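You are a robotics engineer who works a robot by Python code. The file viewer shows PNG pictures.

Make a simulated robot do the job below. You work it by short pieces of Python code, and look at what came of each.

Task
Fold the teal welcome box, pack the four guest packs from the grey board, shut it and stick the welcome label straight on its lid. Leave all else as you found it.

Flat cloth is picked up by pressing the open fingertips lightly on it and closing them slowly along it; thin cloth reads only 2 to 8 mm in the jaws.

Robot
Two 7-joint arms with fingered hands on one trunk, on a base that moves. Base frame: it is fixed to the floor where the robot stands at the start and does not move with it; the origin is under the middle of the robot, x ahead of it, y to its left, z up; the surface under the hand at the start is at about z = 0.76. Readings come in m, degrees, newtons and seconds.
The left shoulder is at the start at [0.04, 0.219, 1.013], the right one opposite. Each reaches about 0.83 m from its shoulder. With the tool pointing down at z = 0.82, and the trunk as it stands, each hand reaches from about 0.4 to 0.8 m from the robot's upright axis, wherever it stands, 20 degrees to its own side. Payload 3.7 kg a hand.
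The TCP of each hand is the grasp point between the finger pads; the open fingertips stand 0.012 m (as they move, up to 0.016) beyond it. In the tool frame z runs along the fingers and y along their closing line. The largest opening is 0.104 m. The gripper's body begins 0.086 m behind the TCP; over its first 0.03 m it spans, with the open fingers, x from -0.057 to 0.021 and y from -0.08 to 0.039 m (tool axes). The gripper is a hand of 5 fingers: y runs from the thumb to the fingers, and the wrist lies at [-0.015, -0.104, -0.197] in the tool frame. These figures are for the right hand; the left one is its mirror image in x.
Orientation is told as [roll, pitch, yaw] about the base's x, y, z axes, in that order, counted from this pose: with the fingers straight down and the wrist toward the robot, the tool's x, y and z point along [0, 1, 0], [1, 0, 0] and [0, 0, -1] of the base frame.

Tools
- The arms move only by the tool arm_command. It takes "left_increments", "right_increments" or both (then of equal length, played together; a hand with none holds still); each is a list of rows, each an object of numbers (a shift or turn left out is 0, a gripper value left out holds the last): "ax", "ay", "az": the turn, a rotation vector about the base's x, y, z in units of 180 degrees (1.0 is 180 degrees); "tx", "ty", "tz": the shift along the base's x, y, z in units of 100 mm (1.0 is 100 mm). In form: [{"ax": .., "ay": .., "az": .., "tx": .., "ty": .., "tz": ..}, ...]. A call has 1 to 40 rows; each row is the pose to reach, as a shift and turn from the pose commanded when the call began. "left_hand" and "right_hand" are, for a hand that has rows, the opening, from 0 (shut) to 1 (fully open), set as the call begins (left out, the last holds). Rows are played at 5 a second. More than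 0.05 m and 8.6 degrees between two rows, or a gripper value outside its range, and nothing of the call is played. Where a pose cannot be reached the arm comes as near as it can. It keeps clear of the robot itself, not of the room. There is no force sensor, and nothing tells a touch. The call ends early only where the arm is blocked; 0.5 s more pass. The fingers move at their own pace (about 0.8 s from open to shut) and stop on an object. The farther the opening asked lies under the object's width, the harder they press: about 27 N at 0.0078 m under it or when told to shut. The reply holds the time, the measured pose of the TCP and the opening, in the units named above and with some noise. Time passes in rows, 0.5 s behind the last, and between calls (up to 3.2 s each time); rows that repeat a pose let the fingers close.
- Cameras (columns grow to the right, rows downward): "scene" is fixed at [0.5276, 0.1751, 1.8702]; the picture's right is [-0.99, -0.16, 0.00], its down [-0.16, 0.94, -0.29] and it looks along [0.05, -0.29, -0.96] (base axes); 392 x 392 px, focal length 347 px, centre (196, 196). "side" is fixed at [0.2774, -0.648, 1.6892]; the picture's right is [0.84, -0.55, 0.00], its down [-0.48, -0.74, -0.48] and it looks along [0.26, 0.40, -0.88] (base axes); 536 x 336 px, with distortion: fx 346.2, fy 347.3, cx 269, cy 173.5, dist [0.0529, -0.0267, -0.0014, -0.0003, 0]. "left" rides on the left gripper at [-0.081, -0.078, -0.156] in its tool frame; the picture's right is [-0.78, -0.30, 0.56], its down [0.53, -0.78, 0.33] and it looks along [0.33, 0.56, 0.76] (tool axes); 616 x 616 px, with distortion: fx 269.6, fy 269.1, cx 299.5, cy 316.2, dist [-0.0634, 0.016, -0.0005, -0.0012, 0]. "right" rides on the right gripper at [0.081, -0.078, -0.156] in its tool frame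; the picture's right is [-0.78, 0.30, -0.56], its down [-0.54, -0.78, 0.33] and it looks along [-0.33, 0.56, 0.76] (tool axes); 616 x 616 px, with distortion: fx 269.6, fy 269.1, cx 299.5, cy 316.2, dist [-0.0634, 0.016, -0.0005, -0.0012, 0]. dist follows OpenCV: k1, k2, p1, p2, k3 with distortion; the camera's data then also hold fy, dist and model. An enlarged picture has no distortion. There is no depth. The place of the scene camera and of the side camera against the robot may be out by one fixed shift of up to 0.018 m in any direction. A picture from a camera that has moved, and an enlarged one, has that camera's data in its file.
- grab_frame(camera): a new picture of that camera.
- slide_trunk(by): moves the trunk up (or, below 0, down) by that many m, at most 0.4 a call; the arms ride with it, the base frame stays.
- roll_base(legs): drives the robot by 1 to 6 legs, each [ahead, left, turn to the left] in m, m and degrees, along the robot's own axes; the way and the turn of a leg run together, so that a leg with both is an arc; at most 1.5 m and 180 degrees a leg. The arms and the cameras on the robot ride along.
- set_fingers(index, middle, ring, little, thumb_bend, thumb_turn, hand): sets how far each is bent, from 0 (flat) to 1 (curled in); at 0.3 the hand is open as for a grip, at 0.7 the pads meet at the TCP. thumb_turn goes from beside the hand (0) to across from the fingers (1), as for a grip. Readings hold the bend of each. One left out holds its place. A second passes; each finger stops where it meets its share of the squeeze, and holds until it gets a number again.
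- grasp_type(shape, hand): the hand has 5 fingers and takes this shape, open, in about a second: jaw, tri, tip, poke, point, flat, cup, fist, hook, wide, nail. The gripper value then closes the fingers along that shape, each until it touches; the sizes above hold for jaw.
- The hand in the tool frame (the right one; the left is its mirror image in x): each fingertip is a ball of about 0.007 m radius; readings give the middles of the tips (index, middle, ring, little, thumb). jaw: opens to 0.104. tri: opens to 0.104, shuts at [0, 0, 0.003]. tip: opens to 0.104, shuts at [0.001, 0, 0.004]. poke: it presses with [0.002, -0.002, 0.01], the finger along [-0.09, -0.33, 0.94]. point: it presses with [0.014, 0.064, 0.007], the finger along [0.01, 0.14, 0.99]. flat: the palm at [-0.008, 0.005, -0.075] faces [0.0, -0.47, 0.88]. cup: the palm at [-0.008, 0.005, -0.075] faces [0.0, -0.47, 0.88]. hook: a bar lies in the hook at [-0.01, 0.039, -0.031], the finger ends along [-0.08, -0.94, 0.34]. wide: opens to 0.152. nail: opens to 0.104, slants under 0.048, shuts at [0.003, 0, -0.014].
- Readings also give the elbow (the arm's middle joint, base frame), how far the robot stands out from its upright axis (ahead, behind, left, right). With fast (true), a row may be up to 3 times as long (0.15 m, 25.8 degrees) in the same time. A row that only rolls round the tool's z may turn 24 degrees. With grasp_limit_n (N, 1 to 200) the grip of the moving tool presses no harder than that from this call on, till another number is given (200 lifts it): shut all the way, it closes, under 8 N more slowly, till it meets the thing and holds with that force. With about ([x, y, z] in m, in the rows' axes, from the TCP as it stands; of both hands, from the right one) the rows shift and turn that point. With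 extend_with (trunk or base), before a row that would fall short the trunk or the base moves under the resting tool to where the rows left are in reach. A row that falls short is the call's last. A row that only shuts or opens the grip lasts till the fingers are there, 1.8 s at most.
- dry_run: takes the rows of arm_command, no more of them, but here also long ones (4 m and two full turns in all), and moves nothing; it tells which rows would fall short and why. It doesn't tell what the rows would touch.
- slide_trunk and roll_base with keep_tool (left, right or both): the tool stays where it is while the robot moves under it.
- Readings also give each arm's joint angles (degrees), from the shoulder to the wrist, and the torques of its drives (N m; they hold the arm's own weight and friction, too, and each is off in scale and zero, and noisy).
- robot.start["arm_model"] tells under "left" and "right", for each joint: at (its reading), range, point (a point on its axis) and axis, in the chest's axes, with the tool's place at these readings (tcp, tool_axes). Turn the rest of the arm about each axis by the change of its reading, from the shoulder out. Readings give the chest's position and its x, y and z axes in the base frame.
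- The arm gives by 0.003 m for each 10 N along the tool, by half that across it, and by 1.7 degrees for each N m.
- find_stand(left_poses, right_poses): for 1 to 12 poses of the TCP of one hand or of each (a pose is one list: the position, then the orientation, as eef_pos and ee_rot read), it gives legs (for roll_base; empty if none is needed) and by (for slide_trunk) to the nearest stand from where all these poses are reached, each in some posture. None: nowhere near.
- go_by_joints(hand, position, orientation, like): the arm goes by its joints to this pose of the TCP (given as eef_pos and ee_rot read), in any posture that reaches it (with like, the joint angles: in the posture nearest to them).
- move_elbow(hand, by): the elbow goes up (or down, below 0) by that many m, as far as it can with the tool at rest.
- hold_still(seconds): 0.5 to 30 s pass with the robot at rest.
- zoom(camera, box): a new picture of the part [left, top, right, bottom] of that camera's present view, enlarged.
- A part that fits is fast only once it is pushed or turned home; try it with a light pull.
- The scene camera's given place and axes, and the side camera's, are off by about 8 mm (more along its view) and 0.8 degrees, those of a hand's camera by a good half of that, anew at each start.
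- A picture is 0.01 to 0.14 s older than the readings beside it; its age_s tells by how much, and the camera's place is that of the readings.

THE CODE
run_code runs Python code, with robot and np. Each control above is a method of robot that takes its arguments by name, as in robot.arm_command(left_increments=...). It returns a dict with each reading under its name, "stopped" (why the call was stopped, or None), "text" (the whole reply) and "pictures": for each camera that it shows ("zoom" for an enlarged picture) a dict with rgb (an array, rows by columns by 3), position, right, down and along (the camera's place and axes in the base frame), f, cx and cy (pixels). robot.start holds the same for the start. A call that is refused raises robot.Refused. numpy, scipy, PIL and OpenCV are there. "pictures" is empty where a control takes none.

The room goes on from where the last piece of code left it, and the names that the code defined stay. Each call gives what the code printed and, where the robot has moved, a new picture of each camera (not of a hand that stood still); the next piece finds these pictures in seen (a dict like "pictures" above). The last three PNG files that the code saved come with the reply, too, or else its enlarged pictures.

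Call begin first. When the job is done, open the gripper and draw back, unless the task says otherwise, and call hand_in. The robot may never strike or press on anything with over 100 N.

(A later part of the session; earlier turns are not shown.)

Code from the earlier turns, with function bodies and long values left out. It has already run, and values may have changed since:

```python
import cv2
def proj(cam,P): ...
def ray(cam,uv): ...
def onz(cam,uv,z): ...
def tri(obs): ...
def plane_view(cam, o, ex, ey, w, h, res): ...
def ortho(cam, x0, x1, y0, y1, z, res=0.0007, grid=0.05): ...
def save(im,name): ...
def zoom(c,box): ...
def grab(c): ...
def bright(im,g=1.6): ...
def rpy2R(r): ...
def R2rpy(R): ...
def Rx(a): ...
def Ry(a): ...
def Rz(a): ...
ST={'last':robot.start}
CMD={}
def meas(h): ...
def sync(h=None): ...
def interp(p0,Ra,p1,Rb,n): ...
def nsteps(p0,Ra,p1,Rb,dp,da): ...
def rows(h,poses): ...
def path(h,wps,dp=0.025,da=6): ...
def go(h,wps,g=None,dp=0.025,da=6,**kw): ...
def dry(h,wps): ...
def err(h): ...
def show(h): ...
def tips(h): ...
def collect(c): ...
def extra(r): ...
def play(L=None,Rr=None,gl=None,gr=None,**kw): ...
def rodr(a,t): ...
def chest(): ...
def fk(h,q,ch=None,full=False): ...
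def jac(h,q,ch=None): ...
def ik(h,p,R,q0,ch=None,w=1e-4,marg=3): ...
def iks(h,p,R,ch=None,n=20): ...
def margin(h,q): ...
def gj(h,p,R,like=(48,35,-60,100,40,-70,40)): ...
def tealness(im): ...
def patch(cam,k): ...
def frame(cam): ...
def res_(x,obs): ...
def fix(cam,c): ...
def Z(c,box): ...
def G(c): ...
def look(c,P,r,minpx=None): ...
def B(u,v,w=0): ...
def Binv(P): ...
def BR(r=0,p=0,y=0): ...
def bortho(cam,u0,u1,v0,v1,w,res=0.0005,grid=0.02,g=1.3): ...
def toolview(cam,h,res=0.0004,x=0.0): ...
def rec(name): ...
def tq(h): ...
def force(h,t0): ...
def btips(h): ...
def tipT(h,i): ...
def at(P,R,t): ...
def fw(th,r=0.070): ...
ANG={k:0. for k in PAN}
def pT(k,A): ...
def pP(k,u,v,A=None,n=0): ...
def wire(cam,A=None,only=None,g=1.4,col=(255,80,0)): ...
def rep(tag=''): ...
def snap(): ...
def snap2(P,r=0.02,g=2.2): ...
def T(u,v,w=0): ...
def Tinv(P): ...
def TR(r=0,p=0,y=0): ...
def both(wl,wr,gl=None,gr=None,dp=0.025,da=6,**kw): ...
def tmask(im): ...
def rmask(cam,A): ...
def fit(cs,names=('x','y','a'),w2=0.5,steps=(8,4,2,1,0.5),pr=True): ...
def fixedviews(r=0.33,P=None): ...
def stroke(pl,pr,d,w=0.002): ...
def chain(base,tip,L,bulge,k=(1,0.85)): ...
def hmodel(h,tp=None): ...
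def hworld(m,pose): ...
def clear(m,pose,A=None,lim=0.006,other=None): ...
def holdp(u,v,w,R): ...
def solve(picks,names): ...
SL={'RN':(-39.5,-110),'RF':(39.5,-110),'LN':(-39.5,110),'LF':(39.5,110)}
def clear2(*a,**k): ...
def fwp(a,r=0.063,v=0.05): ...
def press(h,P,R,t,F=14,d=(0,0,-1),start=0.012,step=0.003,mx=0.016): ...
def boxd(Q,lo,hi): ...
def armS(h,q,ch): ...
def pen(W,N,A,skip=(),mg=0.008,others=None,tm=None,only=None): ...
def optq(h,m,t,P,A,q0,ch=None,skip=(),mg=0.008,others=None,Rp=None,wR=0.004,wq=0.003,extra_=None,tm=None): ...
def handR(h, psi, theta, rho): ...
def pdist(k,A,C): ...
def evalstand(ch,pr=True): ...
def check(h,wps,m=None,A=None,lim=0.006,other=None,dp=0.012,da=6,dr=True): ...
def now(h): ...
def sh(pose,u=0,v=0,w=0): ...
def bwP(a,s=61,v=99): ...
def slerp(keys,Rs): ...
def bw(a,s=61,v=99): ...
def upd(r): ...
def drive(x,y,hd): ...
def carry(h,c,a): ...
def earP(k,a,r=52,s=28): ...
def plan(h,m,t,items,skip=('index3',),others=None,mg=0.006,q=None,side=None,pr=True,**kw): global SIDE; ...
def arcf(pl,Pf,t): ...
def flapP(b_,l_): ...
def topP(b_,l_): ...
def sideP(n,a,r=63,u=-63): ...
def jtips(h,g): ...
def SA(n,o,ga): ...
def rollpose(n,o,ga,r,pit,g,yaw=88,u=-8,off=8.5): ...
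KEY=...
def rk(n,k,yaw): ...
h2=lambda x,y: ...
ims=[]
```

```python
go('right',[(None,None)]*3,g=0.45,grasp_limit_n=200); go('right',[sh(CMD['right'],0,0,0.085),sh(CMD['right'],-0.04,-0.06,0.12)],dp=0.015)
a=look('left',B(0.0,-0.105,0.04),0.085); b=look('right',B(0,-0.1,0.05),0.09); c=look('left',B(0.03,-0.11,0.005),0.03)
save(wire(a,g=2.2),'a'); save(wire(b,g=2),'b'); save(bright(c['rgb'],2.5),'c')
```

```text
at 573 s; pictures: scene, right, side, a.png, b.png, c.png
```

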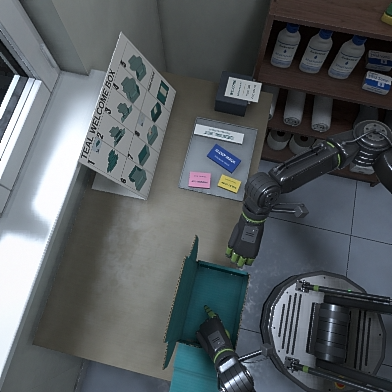

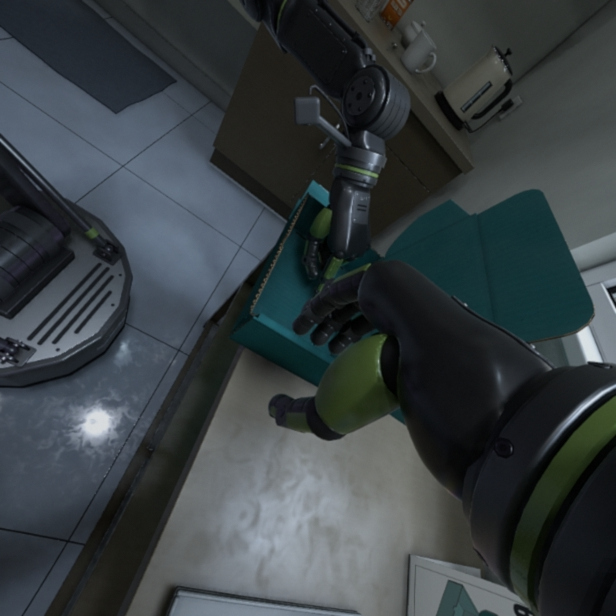

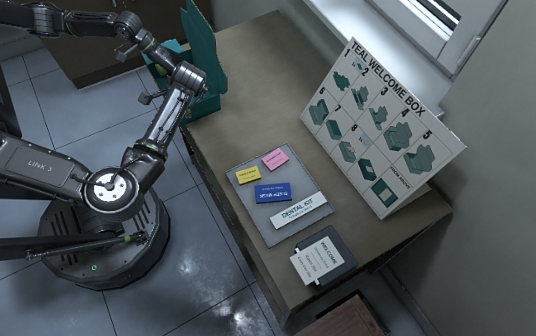

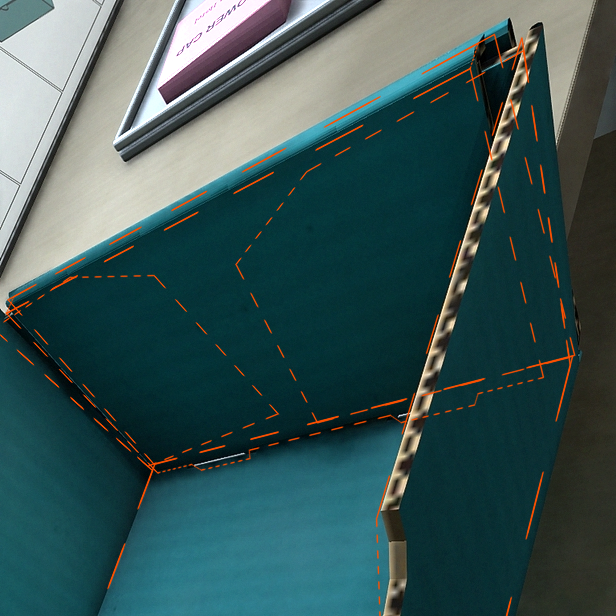

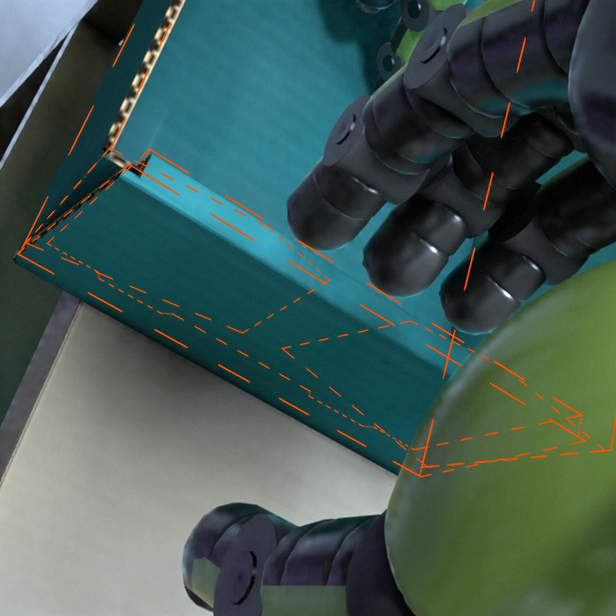

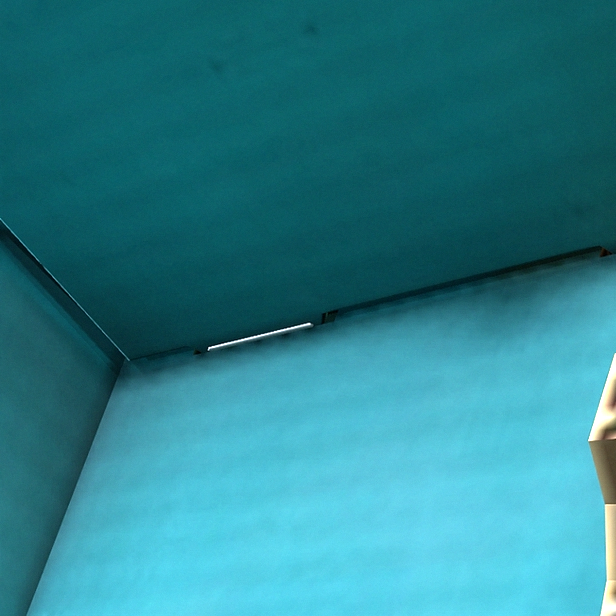

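```python
ANG.update(SA('R',89,181)); ANG['eFR']=90;ANG['eBR']=90
go('left',[sh(CMD['left'],0,0,0.03),sh(CMD['left'],-0.02,0.01,0.11),(B(-0.13,0.22,0.17),BR(0,0,-40))],dp=0.02)
go('right',[(B(-0.08,-0.2,0.17),BR(0,0,50))])
upd(robot.grasp_type(shape='point',hand='right')); upd(robot.set_fingers(hand='left',index=0.33)); upd(robot.hold_still(seconds=1))
IL=tipT('left',0);IX=tipT('right',0);mL=hmodel('left');mR=hmodel('right'); print(IL,IX)
cs=[look('left',B(0,0.03,0.05),0.16),look('right',B(0,0.03,0.05),0.16),look('scene',B(0,0,0.03),0.17)]
save(wire(cs[0],g=1.8),'a'); save(wire(cs[1],g=1.8),'b'); save(wire(cs[2]),'c')
```

```text
[-0.0064  0.0546  0.004 ] [0.0127 0.0636 0.    ]
at 582 s; pictures: scene, right, left, side, a.png, b.png, c.png
```

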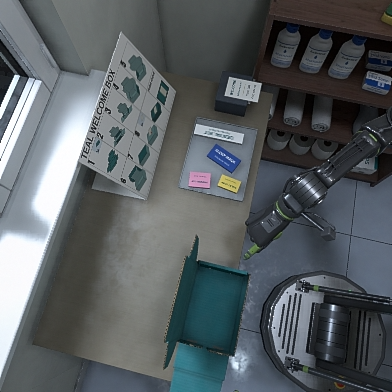

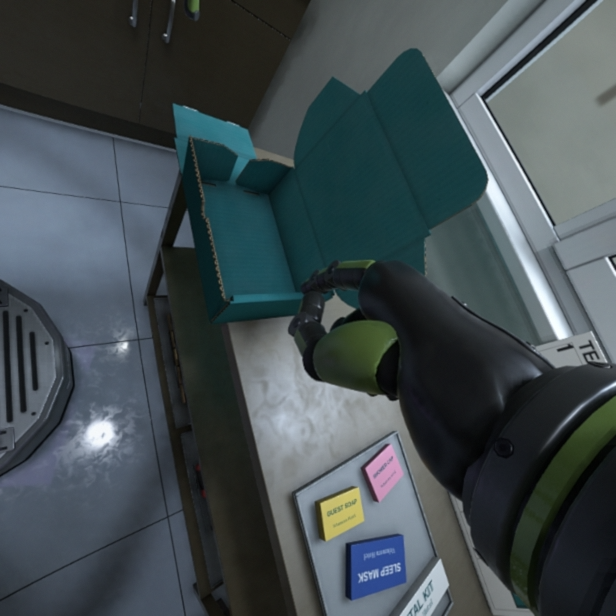

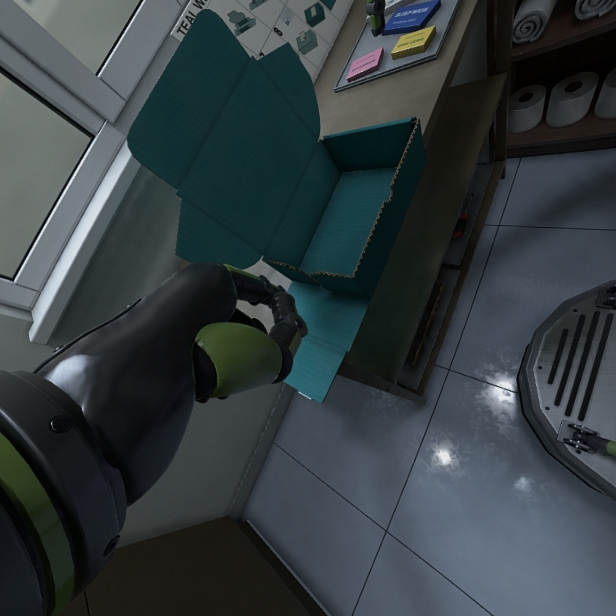

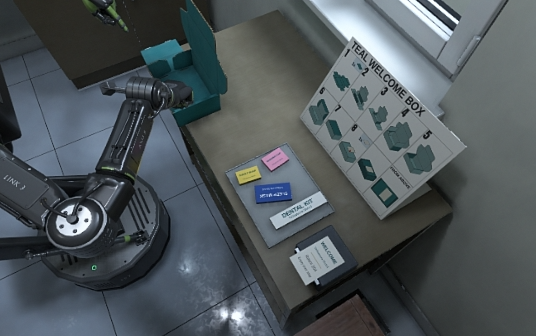

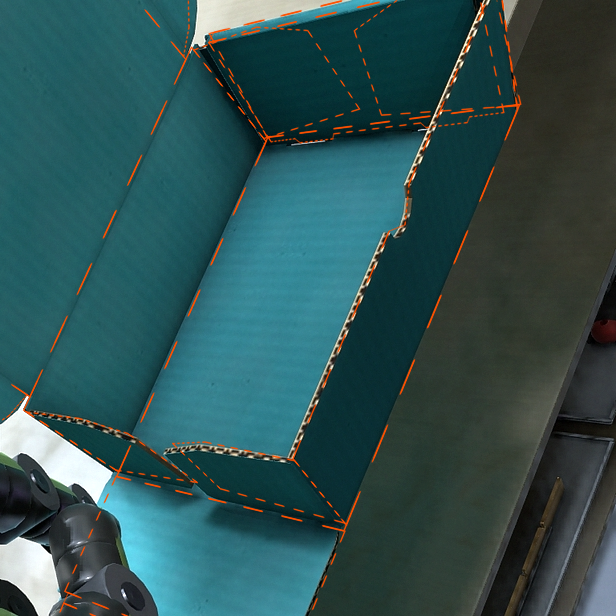

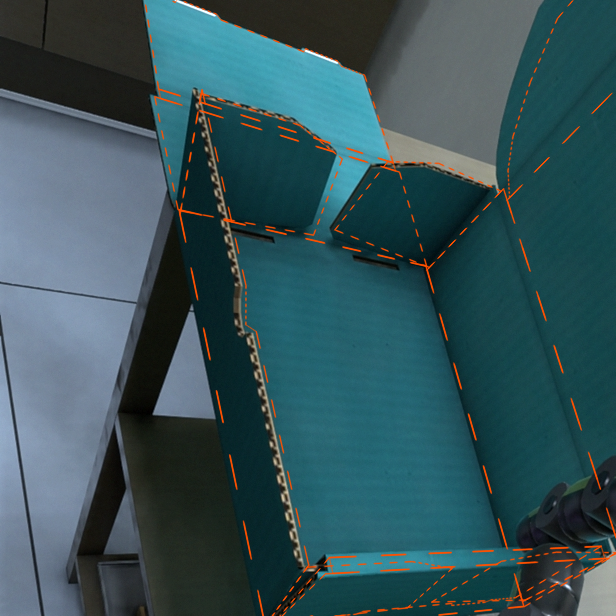

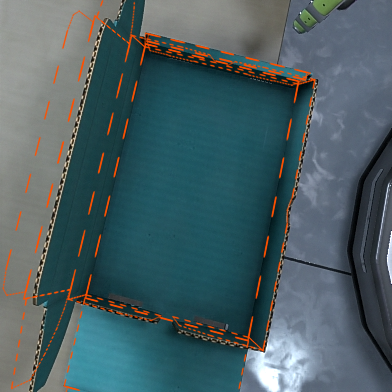

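```python
ANG['back']=83;ANG['lid']=4;ANG['front']=85;ANG['eFL']=89
RH=BR(0,0,50); hold=at(B(0.02,-0.005,0.009),RH,IX); print(clear2(mR,hold,lim=0.012)); HW_=hworld(mR,hold)[0]
check('right',[sh(hold,-0.02,0,0.13),sh(hold,0,0,0.02)])
pl=plan('left',mL,IL,[(a_,sideP('L',a_),{'oL':a_},handR('left',-ps,th,ro)) for a_,(ps,th,ro) in ((92,(35,5,90)),(70,(32,3,108)),(45,(30,0,130)),(20,(28,0,148)),(0,(25,0,160)),(-10,(25,0,160)))],others=HW_,side={'oL':-1,'sL':-1,'iL':-1},tm=0.004,q=np.array([-9,36,-17,100,131,-30,-12.]))[::-1]
fL=arcf(pl,lambda a:sideP('L',a),IL)
go('right',[sh(hold,-0.02,0,0.13),sh(hold,0,0,0.02)]); press('right',B(0.02,-0.005,0.009),RH,IX,16)
go('left',[(B(-0.17,0.24,0.17),BR(-30,0,-20))])
st=at(B(-0.13,0.19,0.09),pl[-1][2][1],IL); gj('left',st[0],st[1],like=pl[-1][1])
ap=[sh(fL(-10),-0.05,0,0),fL(-10)]; check('left',ap,other=now('right')); print(dry('left',ap+[fL(a_) for a_ in range(0,93,15)]).split('\n')[0])
```

```text
{'base': (('index3',), 0.0), 'sR': (('little3',), 9.6), 'iR': (('little3',), 8.5), 'TABLE': (('index3',), 2.0)}
right clear {} margin 27 ikerr 0.0 q [ 63.  34. -83.  91.  61. -46.  11.]
   every row is in reach
92 [-10.  37. -16. 100. 131. -29. -12.] [-87.   4.   5.] 0.0 0.0 {'eFL': (('index3',), 1.0), 'oL': (('index3',), 0.5), 'sL': (('index3',), 5.9)}
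70 [-14.  31. -11.  96. 140. -35.  -9.] [-102.   14.    7.] 0.0 0.0 {'oL': (('index3',), 0.5), 'sL': (('index3',), 5.9)}
45 [-15.  22.  -4.  88. 142. -45.   2.] [-120.   24.    4.] 0.0 0.5 {'oL': (('index3',), 0.5), 'sL': (('index3',), 5.9)}
20 [-15.  15.   0.  82. 142. -49.  14.] [-138.   33.   -3.] 0.0 0.5 {'oL': (('index3',), 0.5), 'sL': (('index3',), 5.9)}
0 [-15.   8.   4.  78. 142. -51.  21.] [-152.   38.   -8.] 0.0 0.4 {'oL': (('index3',), 0.5), 'sL': (('index3',), 5.5), 'TABLE': (('index3',), 3.8)}
-10 [-13.   7.   4.  74. 142. -54.  20.] [-154.   37.   -9.] 0.0 0.1 {'oL': (('index3',), 0.5), 'sL': (('index3',), 4.8), 'TABLE': (('index3',), 3.8)}
press right depth 0.0155 F [-1.7 -3.2 19.8] tip [19.6 -3.8  9.1] [0.29, 1.0, 1.0, 1.0, 0.98, 0.87]
left pos [0.3045, 0.3715, 0.847] rot [-86.7, 3.6, 1.7] err mm [-0.3 -0.5 -0.5] deg [ 0.1 -0.2 -0. ] open 0.0257 bend [0.33, 1.0, 1.0, 1.0, 0.99, 0.87] q [-29.0, 39.5, 3.2, 108.1, 134.8, -39.2, -13.4]
left clear {'table': ('index3', 3.8, '17/17')} margin 4 ikerr 0.0 q [-13.  15.  -8.  74. 160. -49.  10.]
   every row is in reach
every row is in reach
at 595 s; pictures: scene, right, left, side
```

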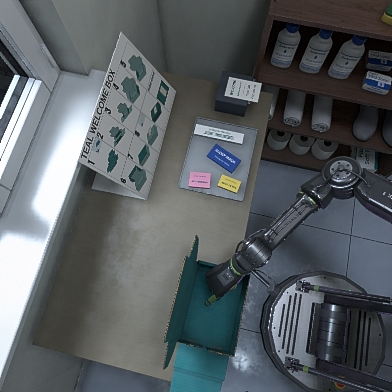

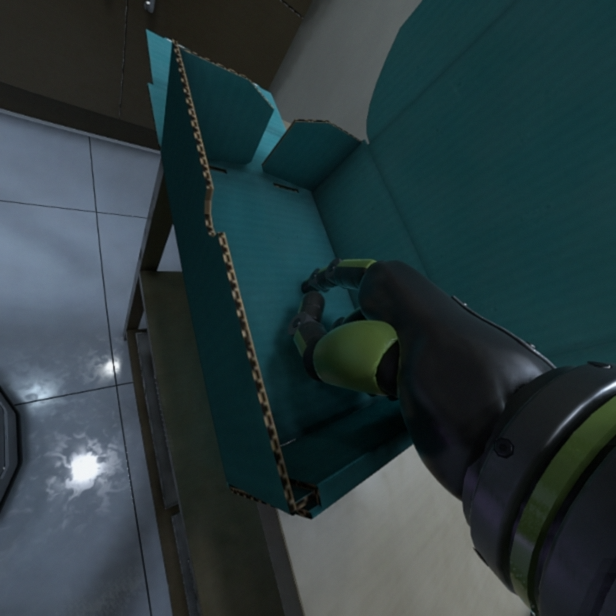

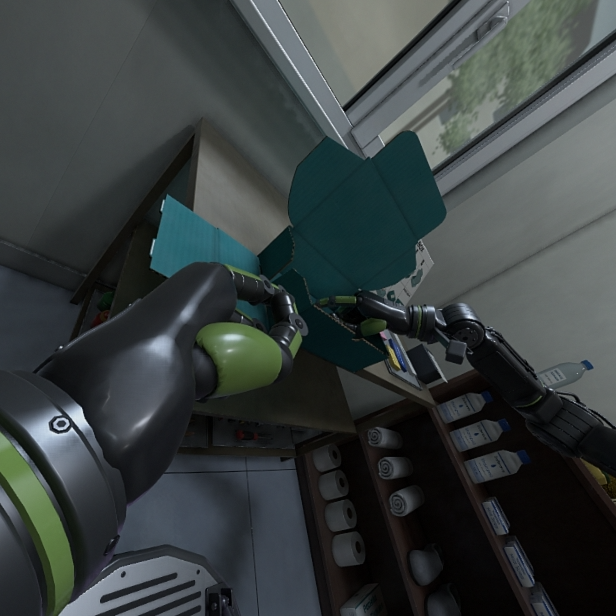

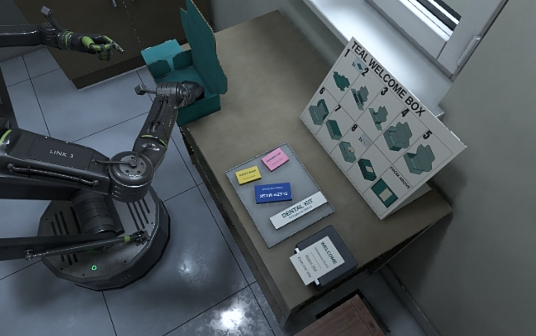

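```python
go('left',[sh(fL(-10),-0.05,0,0)],dp=0.02); go('left',[sh(fL(-10),-0.004,0,0)],dp=0.01); print(btips('left')[0])
go('left',[sh(fL(-4),-0.002,0,0)]+[fL(a_) for a_ in range(0,46,5)],dp=0.01); print(err('left')[0],btips('left')[0],tipT('left',0))
save(wire(look('right',B(-0.02,0.15,0.05),0.1),{'oL':45},g=2),'a')
IL=tipT('left',0); fL=arcf(pl,lambda a:sideP('L',a,61,-61),IL)
go('left',[fL(a_) for a_ in (50,55,60,65,70,75,80,84,87)],dp=0.008); print(err('left')[0],btips('left')[0],tipT('left',0))
save(wire(look('right',B(0,0.11,0.07),0.1),{'oL':87},g=2),'b')
go('left',[fL(a_) for a_ in (75,65,55,45,38)],dp=0.012); go('left',[sh(CMD['left'],-0.07,0.02,0.01),(B(-0.17,0.25,0.16),BR(-60,0,-10))],dp=0.02)
upd(robot.grasp_type(shape='jaw',hand='left'))
gj('left',B(-0.05,0.29,0.20),BR(0,0,-75),like=(62,50,-75,85,95,-55,-45))
ANG.update(SA('L',52,-3)); c=look('left',B(0.0,0.11,0.06),0.14); save(wire(c,g=1.8),'c')
```

```text
[-69.1 177.1 -17.1]
[ 0.0944  2.1678 -1.5237] [-55.9 172.6  31.8] [-0.0052  0.0639  0.0005]
[0.2318 0.0308 0.9257] [-56.2 132.6  60.6] [-0.0029  0.0691 -0.0027]
left pos [0.4461, 0.4644, 0.9598] rot [0.2, 0.1, -78.6] err mm [ 0.4  0.1 -0.2] deg [ 0.1 -0.2 -0.1] open 0.104 bend [0.3, 0.3, 0.3, 0.32, 0.3, 0.97] q [69.7, 64.2, -61.3, 89.8, 110.3, -77.4, -53.3]
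at 617 s; pictures: scene, right, left, side, a.png, b.png, c.png
```

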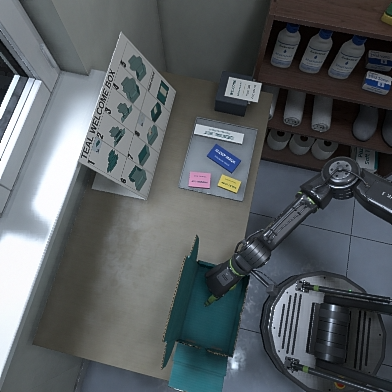

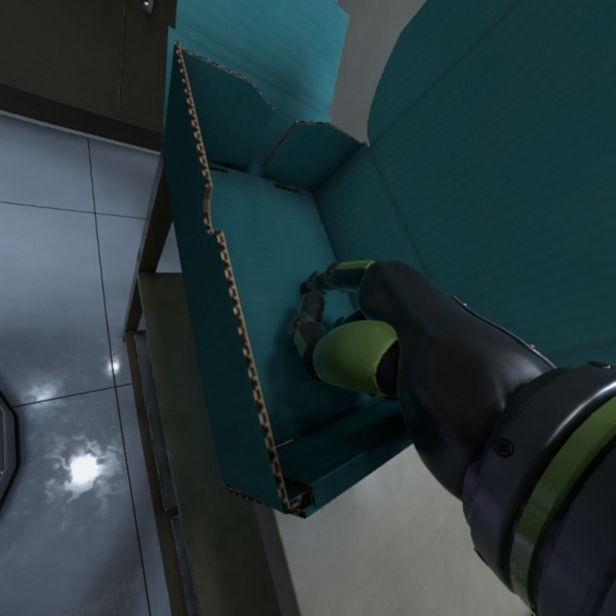

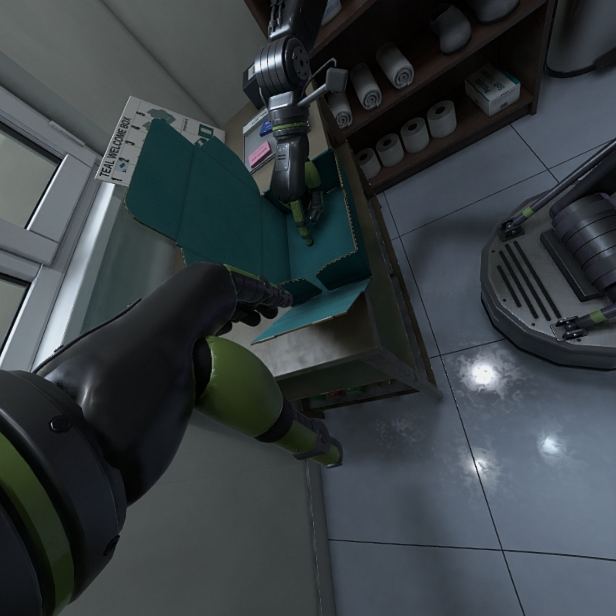

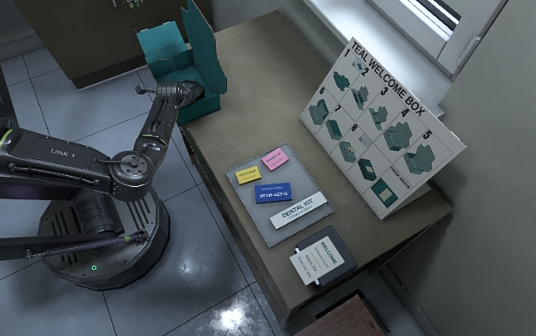

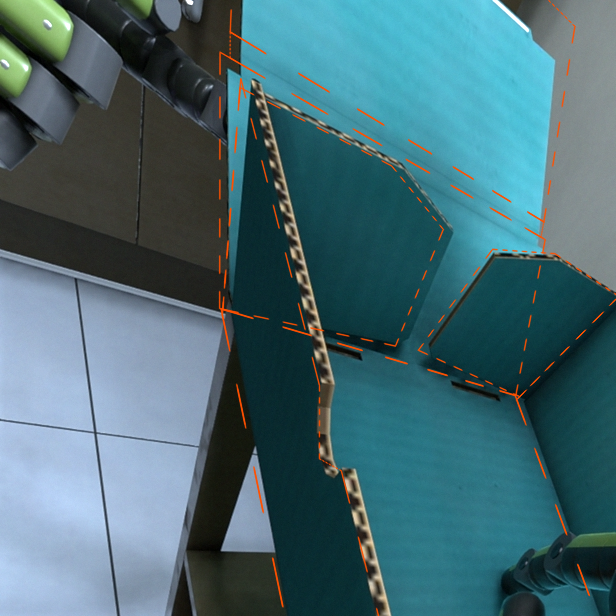

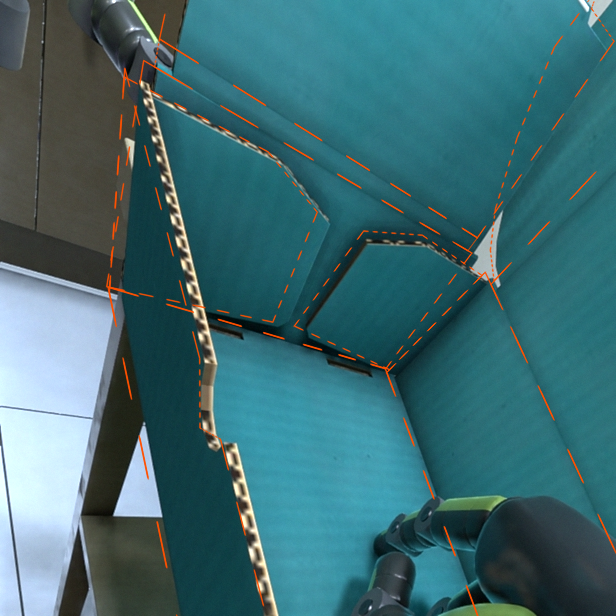

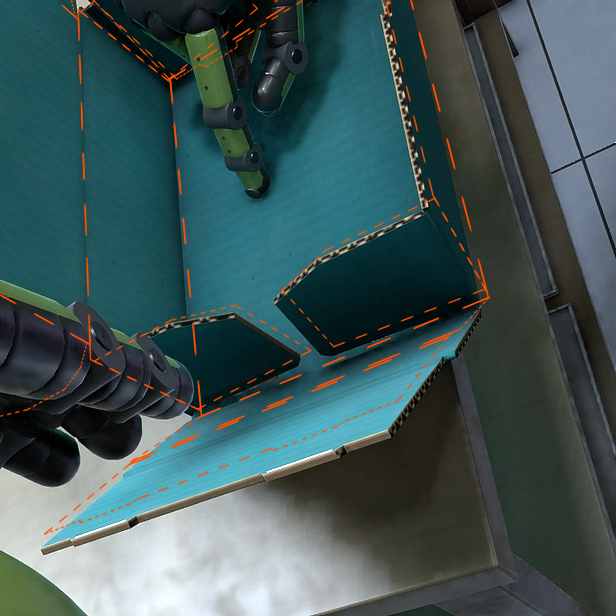

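```python
b=look('right',B(0,0.1,0.04),0.09); s_=look('scene',B(0,0,0.03),0.17)
save(bright(b['rgb'],2),'a'); save(cv2.resize(bright(s_['rgb'],1.6),None,fx=2,fy=2),'b')
```

```text
at 617 s; pictures: a.png, b.png
```

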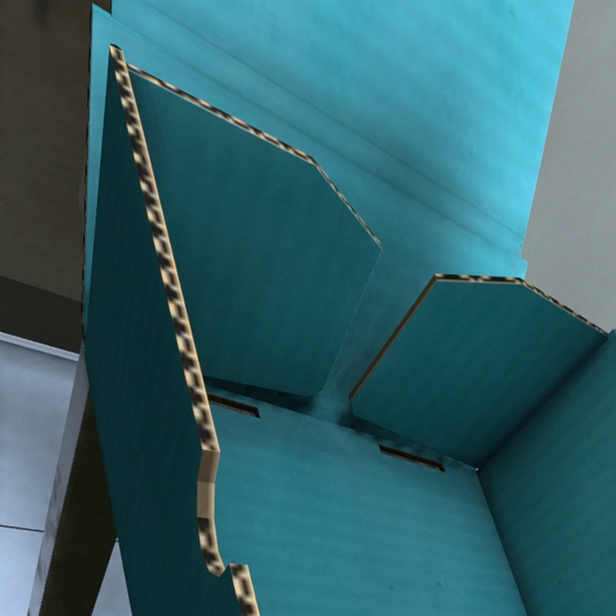

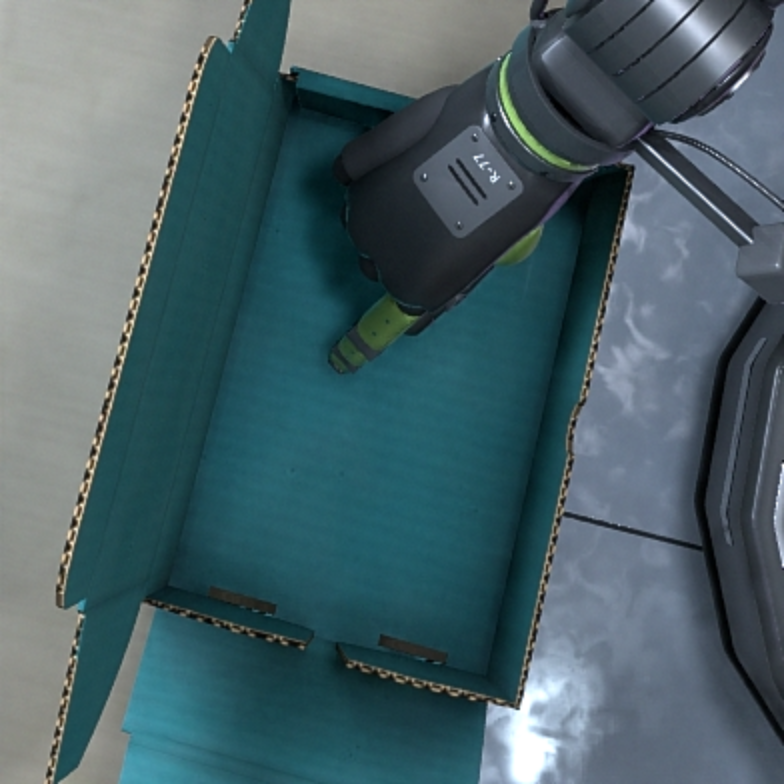

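```python
solve([(b,'base',SL['LF'],(412,458)),(b,'base',(74.5,113),(477,468)),(b,'front',(-147.5,113),(121,49)),(b,'front',(-147.5,11),(219,450)),(b,'eFL',(-142.5,158),(313,163)),(b,'eFL',(-130,183),(380,246)),(b,'eBL',(130,183),(439,280)),(b,'eBL',(142.5,158),(522,283)),(b,'eBL',(145.5,113),(607,336)),(b,'oL',(75,190),(527,261)),(b,'oL',(-75,190),(93,6)),
(s_,'base',SL['LF'],h2(243,600)),(s_,'base',SL['LN'],h2(413,649)),(s_,'front',(-147.5,113),h2(517,706)),(s_,'front',(-147.5,-113),h2(628,167)),(s_,'lid',(292,-105),h2(232,45)),(s_,'lid',(292,105),h2(82,606)),
(c,'iL',(-69,269),(390,430)),(c,'iL',(69,269),(42,548)),(c,'front',(-147.5,113),(423,209))],['x','y','a','front','back','lid','eBL','eFL','oL','iL'])
go('left',[(None,None)]*3,g=0.6)
p0=rollpose('L',38,-4,66,-36,0.6,yaw=74); ap=[sh(p0,0,0.035,0.05),sh(p0,0,0.02,0.0),p0]; check('left',ap)
go('left',ap,dp=0.02); show('left')
go('left',[rk('L',KEY[0],74),rollpose('L',51,0,65,-35,0.6,yaw=76),rk('L',KEY[1],78),rollpose('L',69,11,63,-29,0.6,yaw=81),rk('L',KEY[2],84),rk('L',KEY[3],86)],dp=0.008); show('left'); print(btips('left'),btips('right')[0])
ANG.update(SA('L',90,30))
cs=[look('left',B(0.0,0.1,0.09),0.1),look('right',B(0,0.1,0.07),0.1)]
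save(wire(cs[0],g=1.8),'a'); save(wire(cs[1],g=1.8),'c')
```

```text
box in T [-132.9   71.6    0. ] rot -1.3 {'front': 85.9, 'back': 84.6, 'lid': -0.4, 'eBL': 91.9, 'eFL': 88.0, 'oL': 49.6, 'iL': -0.4} res mm [0.6 1.5 0.5 0.7 0.2 0.2 0.2 0.3 1.4 1.  0.9 0.6 0.1 1.  1.1 2.2 0.2 0.3 1.2 1.1]
left clear {} margin 21 ikerr 0.0 q [  43.   50.  -50.   56.  142.  -73. -101.]
   every row is in reach
left pos [0.4811, 0.4447, 0.8202] rot [-0.1, -36.2, -78.6] err mm [-0.5  0.5  0.1] deg [-0.2  0.  -0.2] open 0.0635 bend [0.46, 0.46, 0.46, 0.46, 0.46, 1.0] q [42.4, 50.1, -49.7, 55.4, 142.6, -73.7, -101.5]
left pos [0.4755, 0.2989, 0.8871] rot [0.2, -22.0, -90.4] err mm [-1.   1.2  0.7] deg [-0.  -0.2  0.2] open 0.0618 bend [0.48, 0.46, 0.46, 0.46, 0.46, 1.0] q [57.4, 43.3, -59.0, 77.1, 120.4, -65.4, -72.1]
[[-18.   90.4 138. ]
 [ -0.7  90.  137.5]
 [ 15.   90.5 141.3]
 [ 30.3  94.8 153.1]
 [-17.5 160.5 110.2]] [18.9 -1.3  7.2]
at 627 s; pictures: scene, right, left, side, a.png, c.png
```

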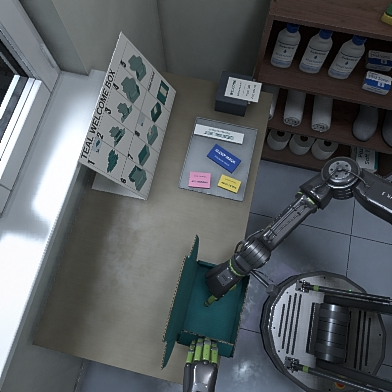

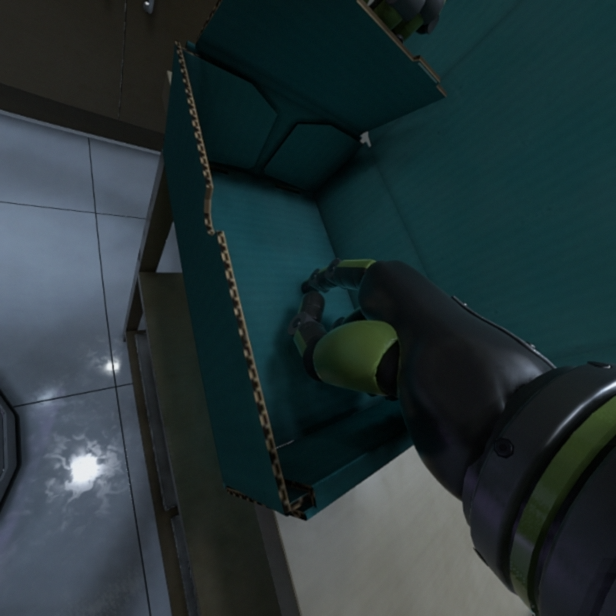

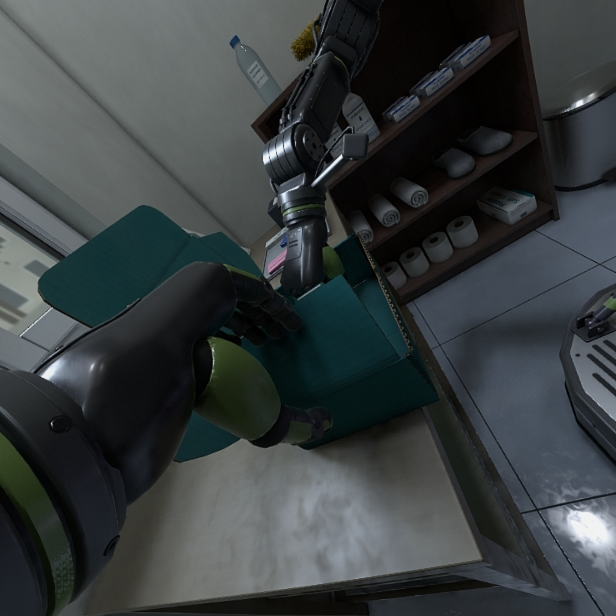

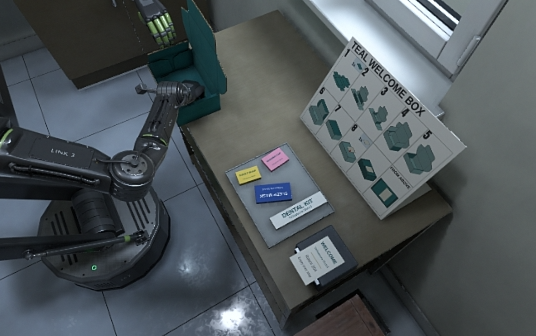

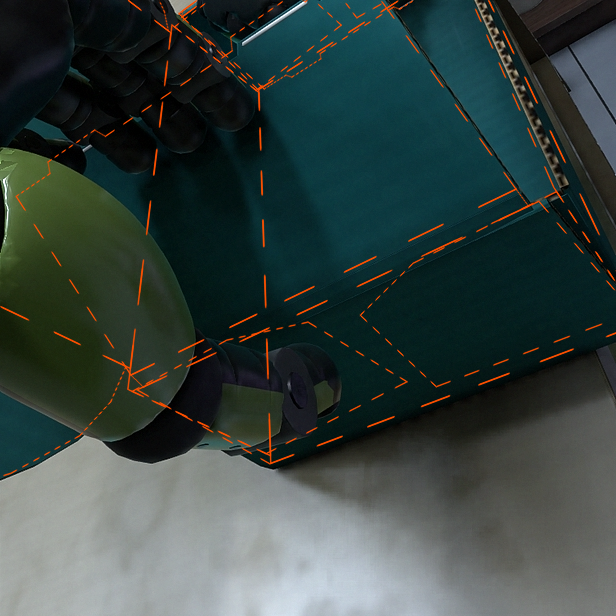

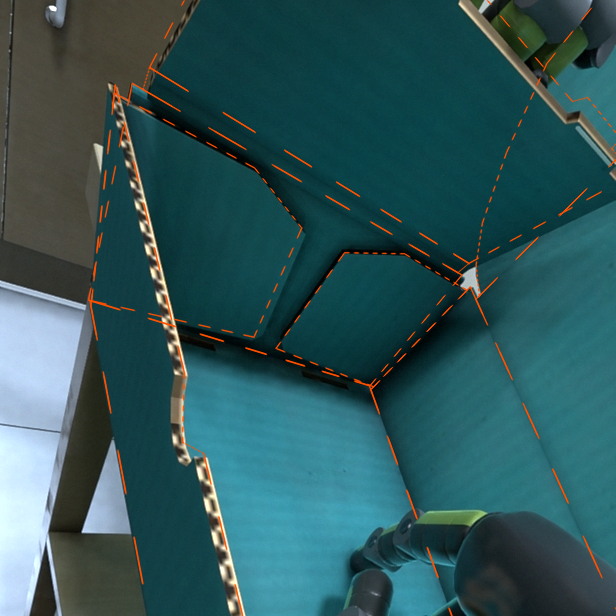

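```python
print([clear2(hmodel('left',jtips('left',k[4])),rk('L',k,88),SA('L',*k[:2]),lim=-1,other=(hmodel('right'),meas('right'))) for k in KEY[4:9]])
go('left',[rk('L',(90,45,59,-21,0.6),87),rk('L',KEY[4],88),rk('L',(90,75,56,-20,0.6),88),rk('L',KEY[5],88),rk('L',(90,100,55,-19,0.6),88),rk('L',KEY[6],88)],dp=0.007); print(err('left')[0],btips('left')[[0,1,4]].tolist())
ANG.update(SA('L',90,110)); ims=[wire(look('right',B(0.0,0.09,0.05),0.09),g=2)]
for k in KEY[7:11]:
    go('left',[rk('L',k,88)],dp=0.006); go('left',[(None,None)]*1,g=k[4],grasp_limit_n=25)
    print(k,err('left')[0].round(1),ST['last']['left_opening'],btips('left')[[0,1,4]].tolist())
    if np.abs(err('left')[0]).max()>6: break
ANG.update(SA('L',*k[:2])); ims.append(wire(look('right',B(0.0,0.09,0.04),0.085),g=2))
save(np.hstack(ims),'a'); save(wire(look('left',B(-0.02,0.1,0.06),0.08),g=2),'b')
```

```text
[{}, {}, {}, {}, {}]
[ 1.2014 -0.1035  0.0536] [[-15.7, 54.6, 70.7], [0.9, 56.0, 70.9], [-12.8, 128.6, 48.0]]
(90, 125, 54, -14, 0.54) [ 0.1 -1.   0.3] 0.0571 [[-16.3, 57.1, 56.8], [0.5, 58.2, 56.8], [-12.4, 127.3, 40.2]]
(90, 140, 53, -10, 0.45) [ 0.2 -1.1  1.6] 0.0429 [[-15.3, 67.5, 45.5], [-0.5, 66.9, 45.5], [-13.1, 123.2, 36.3]]
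(90, 152, 52, -6, 0.36) [ 0.5 -0.5  0.2] 0.038 [[-15.9, 73.8, 36.0], [0.8, 74.6, 36.7], [-11.2, 124.2, 33.0]]
(90, 163, 52, -3, 0.26) [0.3 1.  1. ] 0.03 [[-16.1, 84.1, 31.3], [1.1, 84.3, 31.1], [-11.1, 123.6, 31.5]]
at 639 s; pictures: scene, left, side, a.png, b.png
```

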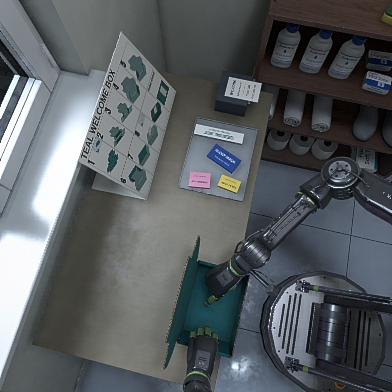

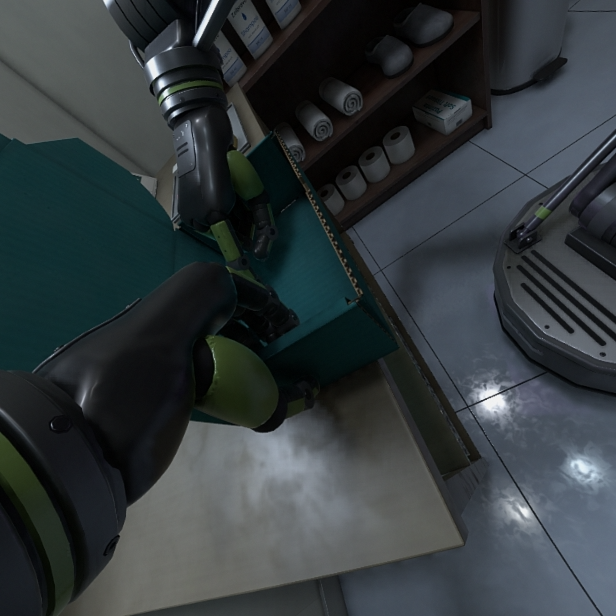

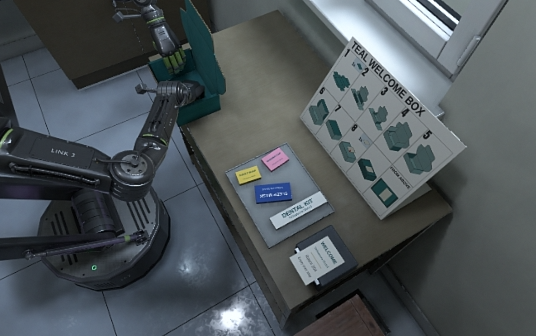

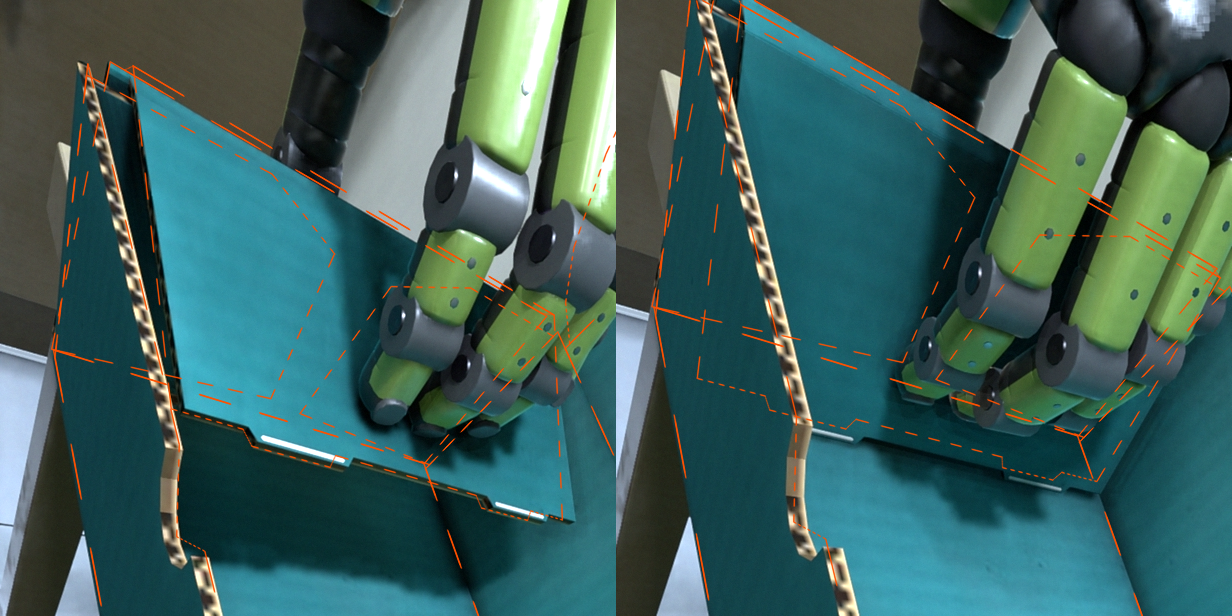

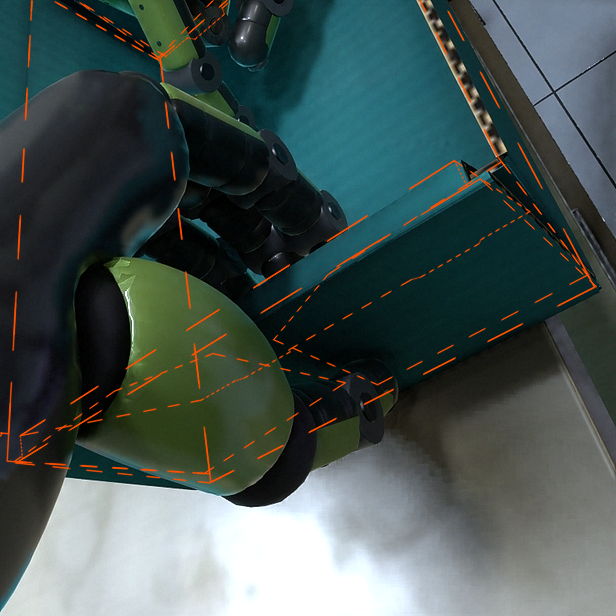

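```python
ims=[]
for k in KEY[11:13]+[(90,180,52,0,0.05)]:
    go('left',[rk('L',k[:4]+(max(k[4],0.10),),88)],dp=0.004); go('left',[(None,None)]*2,g=k[4],grasp_limit_n=25)
    print(k,err('left')[0].round(1),ST['last']['left_opening'],btips('left')[[0,1,2,4]].tolist())
ims.append(bright(look('right',B(0.02,0.105,0.015),0.055)['rgb'],2.4))
go('left',[(None,None)]*4,g=0.24); print(ST['last']['left_opening'])
ims.append(bright(look('right',B(0.02,0.105,0.015),0.055)['rgb'],2.4)); save(np.hstack(ims),'a')
```

```text
(90, 172, 52, 0, 0.18) [ 0.1 -0.8  1.3] 0.0225 [[-17.0, 88.3, 28.3], [1.2, 88.0, 28.2], [16.7, 88.3, 31.6], [-12.0, 122.0, 30.0]]
(90, 180, 52, 0, 0.12) [ 1.1 -1.5  3.2] 0.0214 [[-15.4, 91.9, 28.1], [2.1, 91.8, 28.7], [17.9, 92.7, 31.0], [-10.1, 123.3, 28.3]]
(90, 180, 52, 0, 0.05) [1.3 0.  2.9] 0.021 [[-15.1, 93.7, 27.8], [1.5, 93.5, 28.4], [18.4, 94.0, 30.2], [-10.1, 123.8, 28.0]]
0.0263
at 646 s; pictures: scene, left, side, a.png
```

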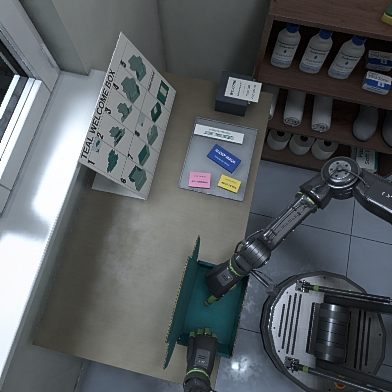

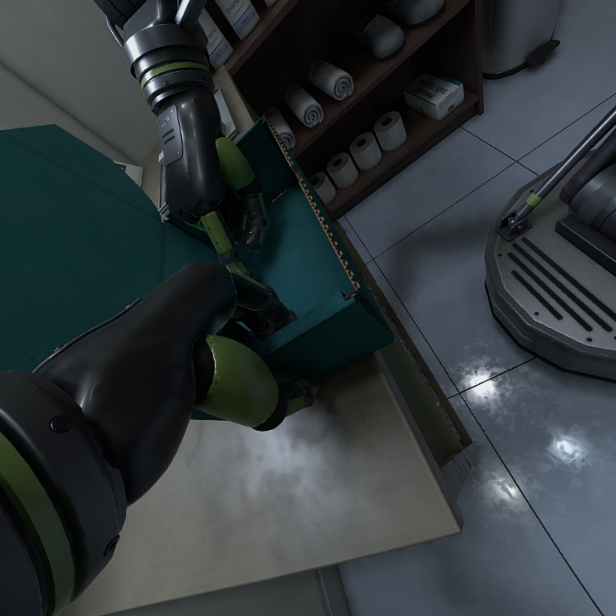

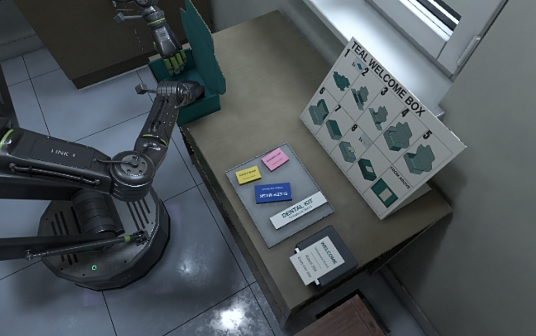

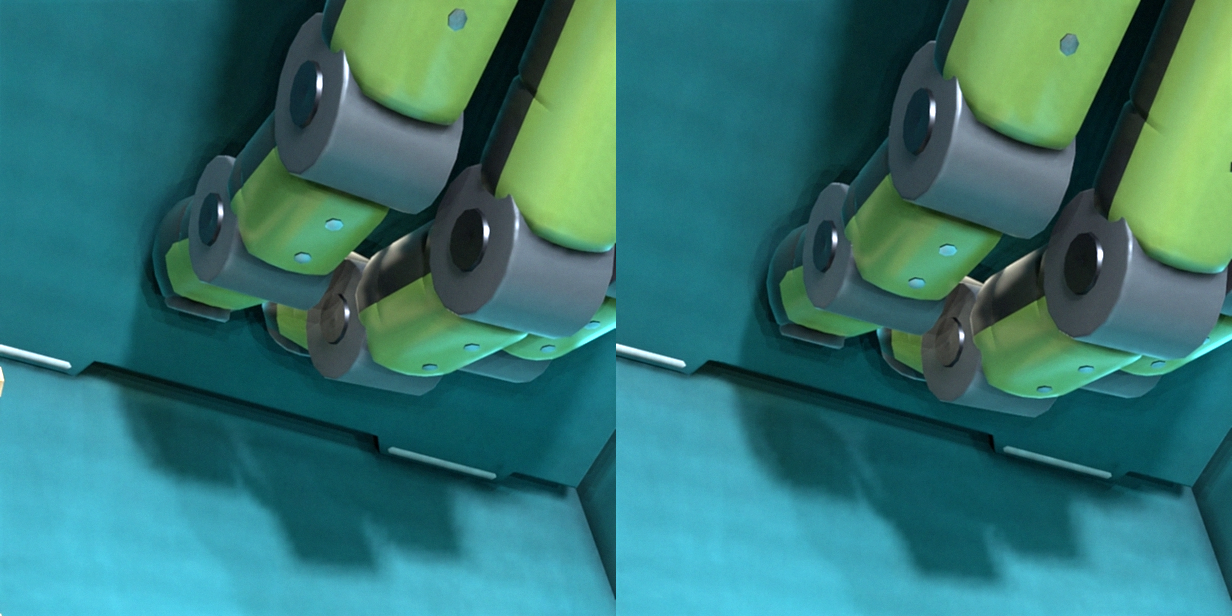

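```python
go('left',[sh(CMD['left'],0,0,0.002)],dp=0.004); print(err('left')[0].round(1))
go('left',[(None,None)]*3,g=0.05,grasp_limit_n=25); print(err('left')[0].round(1),ST['last']['left_opening'])
for i in range(3):
    if ST['last']['left_opening']<0.0145: break
    go('left',[sh(CMD['left'],0,0,0.002)]*2,dp=0.004); print(err('left')[0].round(1),ST['last']['left_opening'],btips('left')[[0,1,2,4]].tolist())
save(bright(look('right',B(0.02,0.105,0.015),0.055)['rgb'],2.4),'a'); save(bright(look('left',B(-0.065,0.112,0.07),0.025)['rgb'],2.4),'b')
```

```text
[ 0.7 -1.  -1.3]
[ 1.6  4.8 -2.3] 0.0165
[-0.   2.1 -3.3] 0.0127 [[-15.1, 101.5, 26.6], [-0.7, 100.7, 26.0], [16.4, 99.7, 29.9], [-11.6, 120.6, 28.0]]
at 649 s; pictures: scene, left, side, a.png, b.png
```

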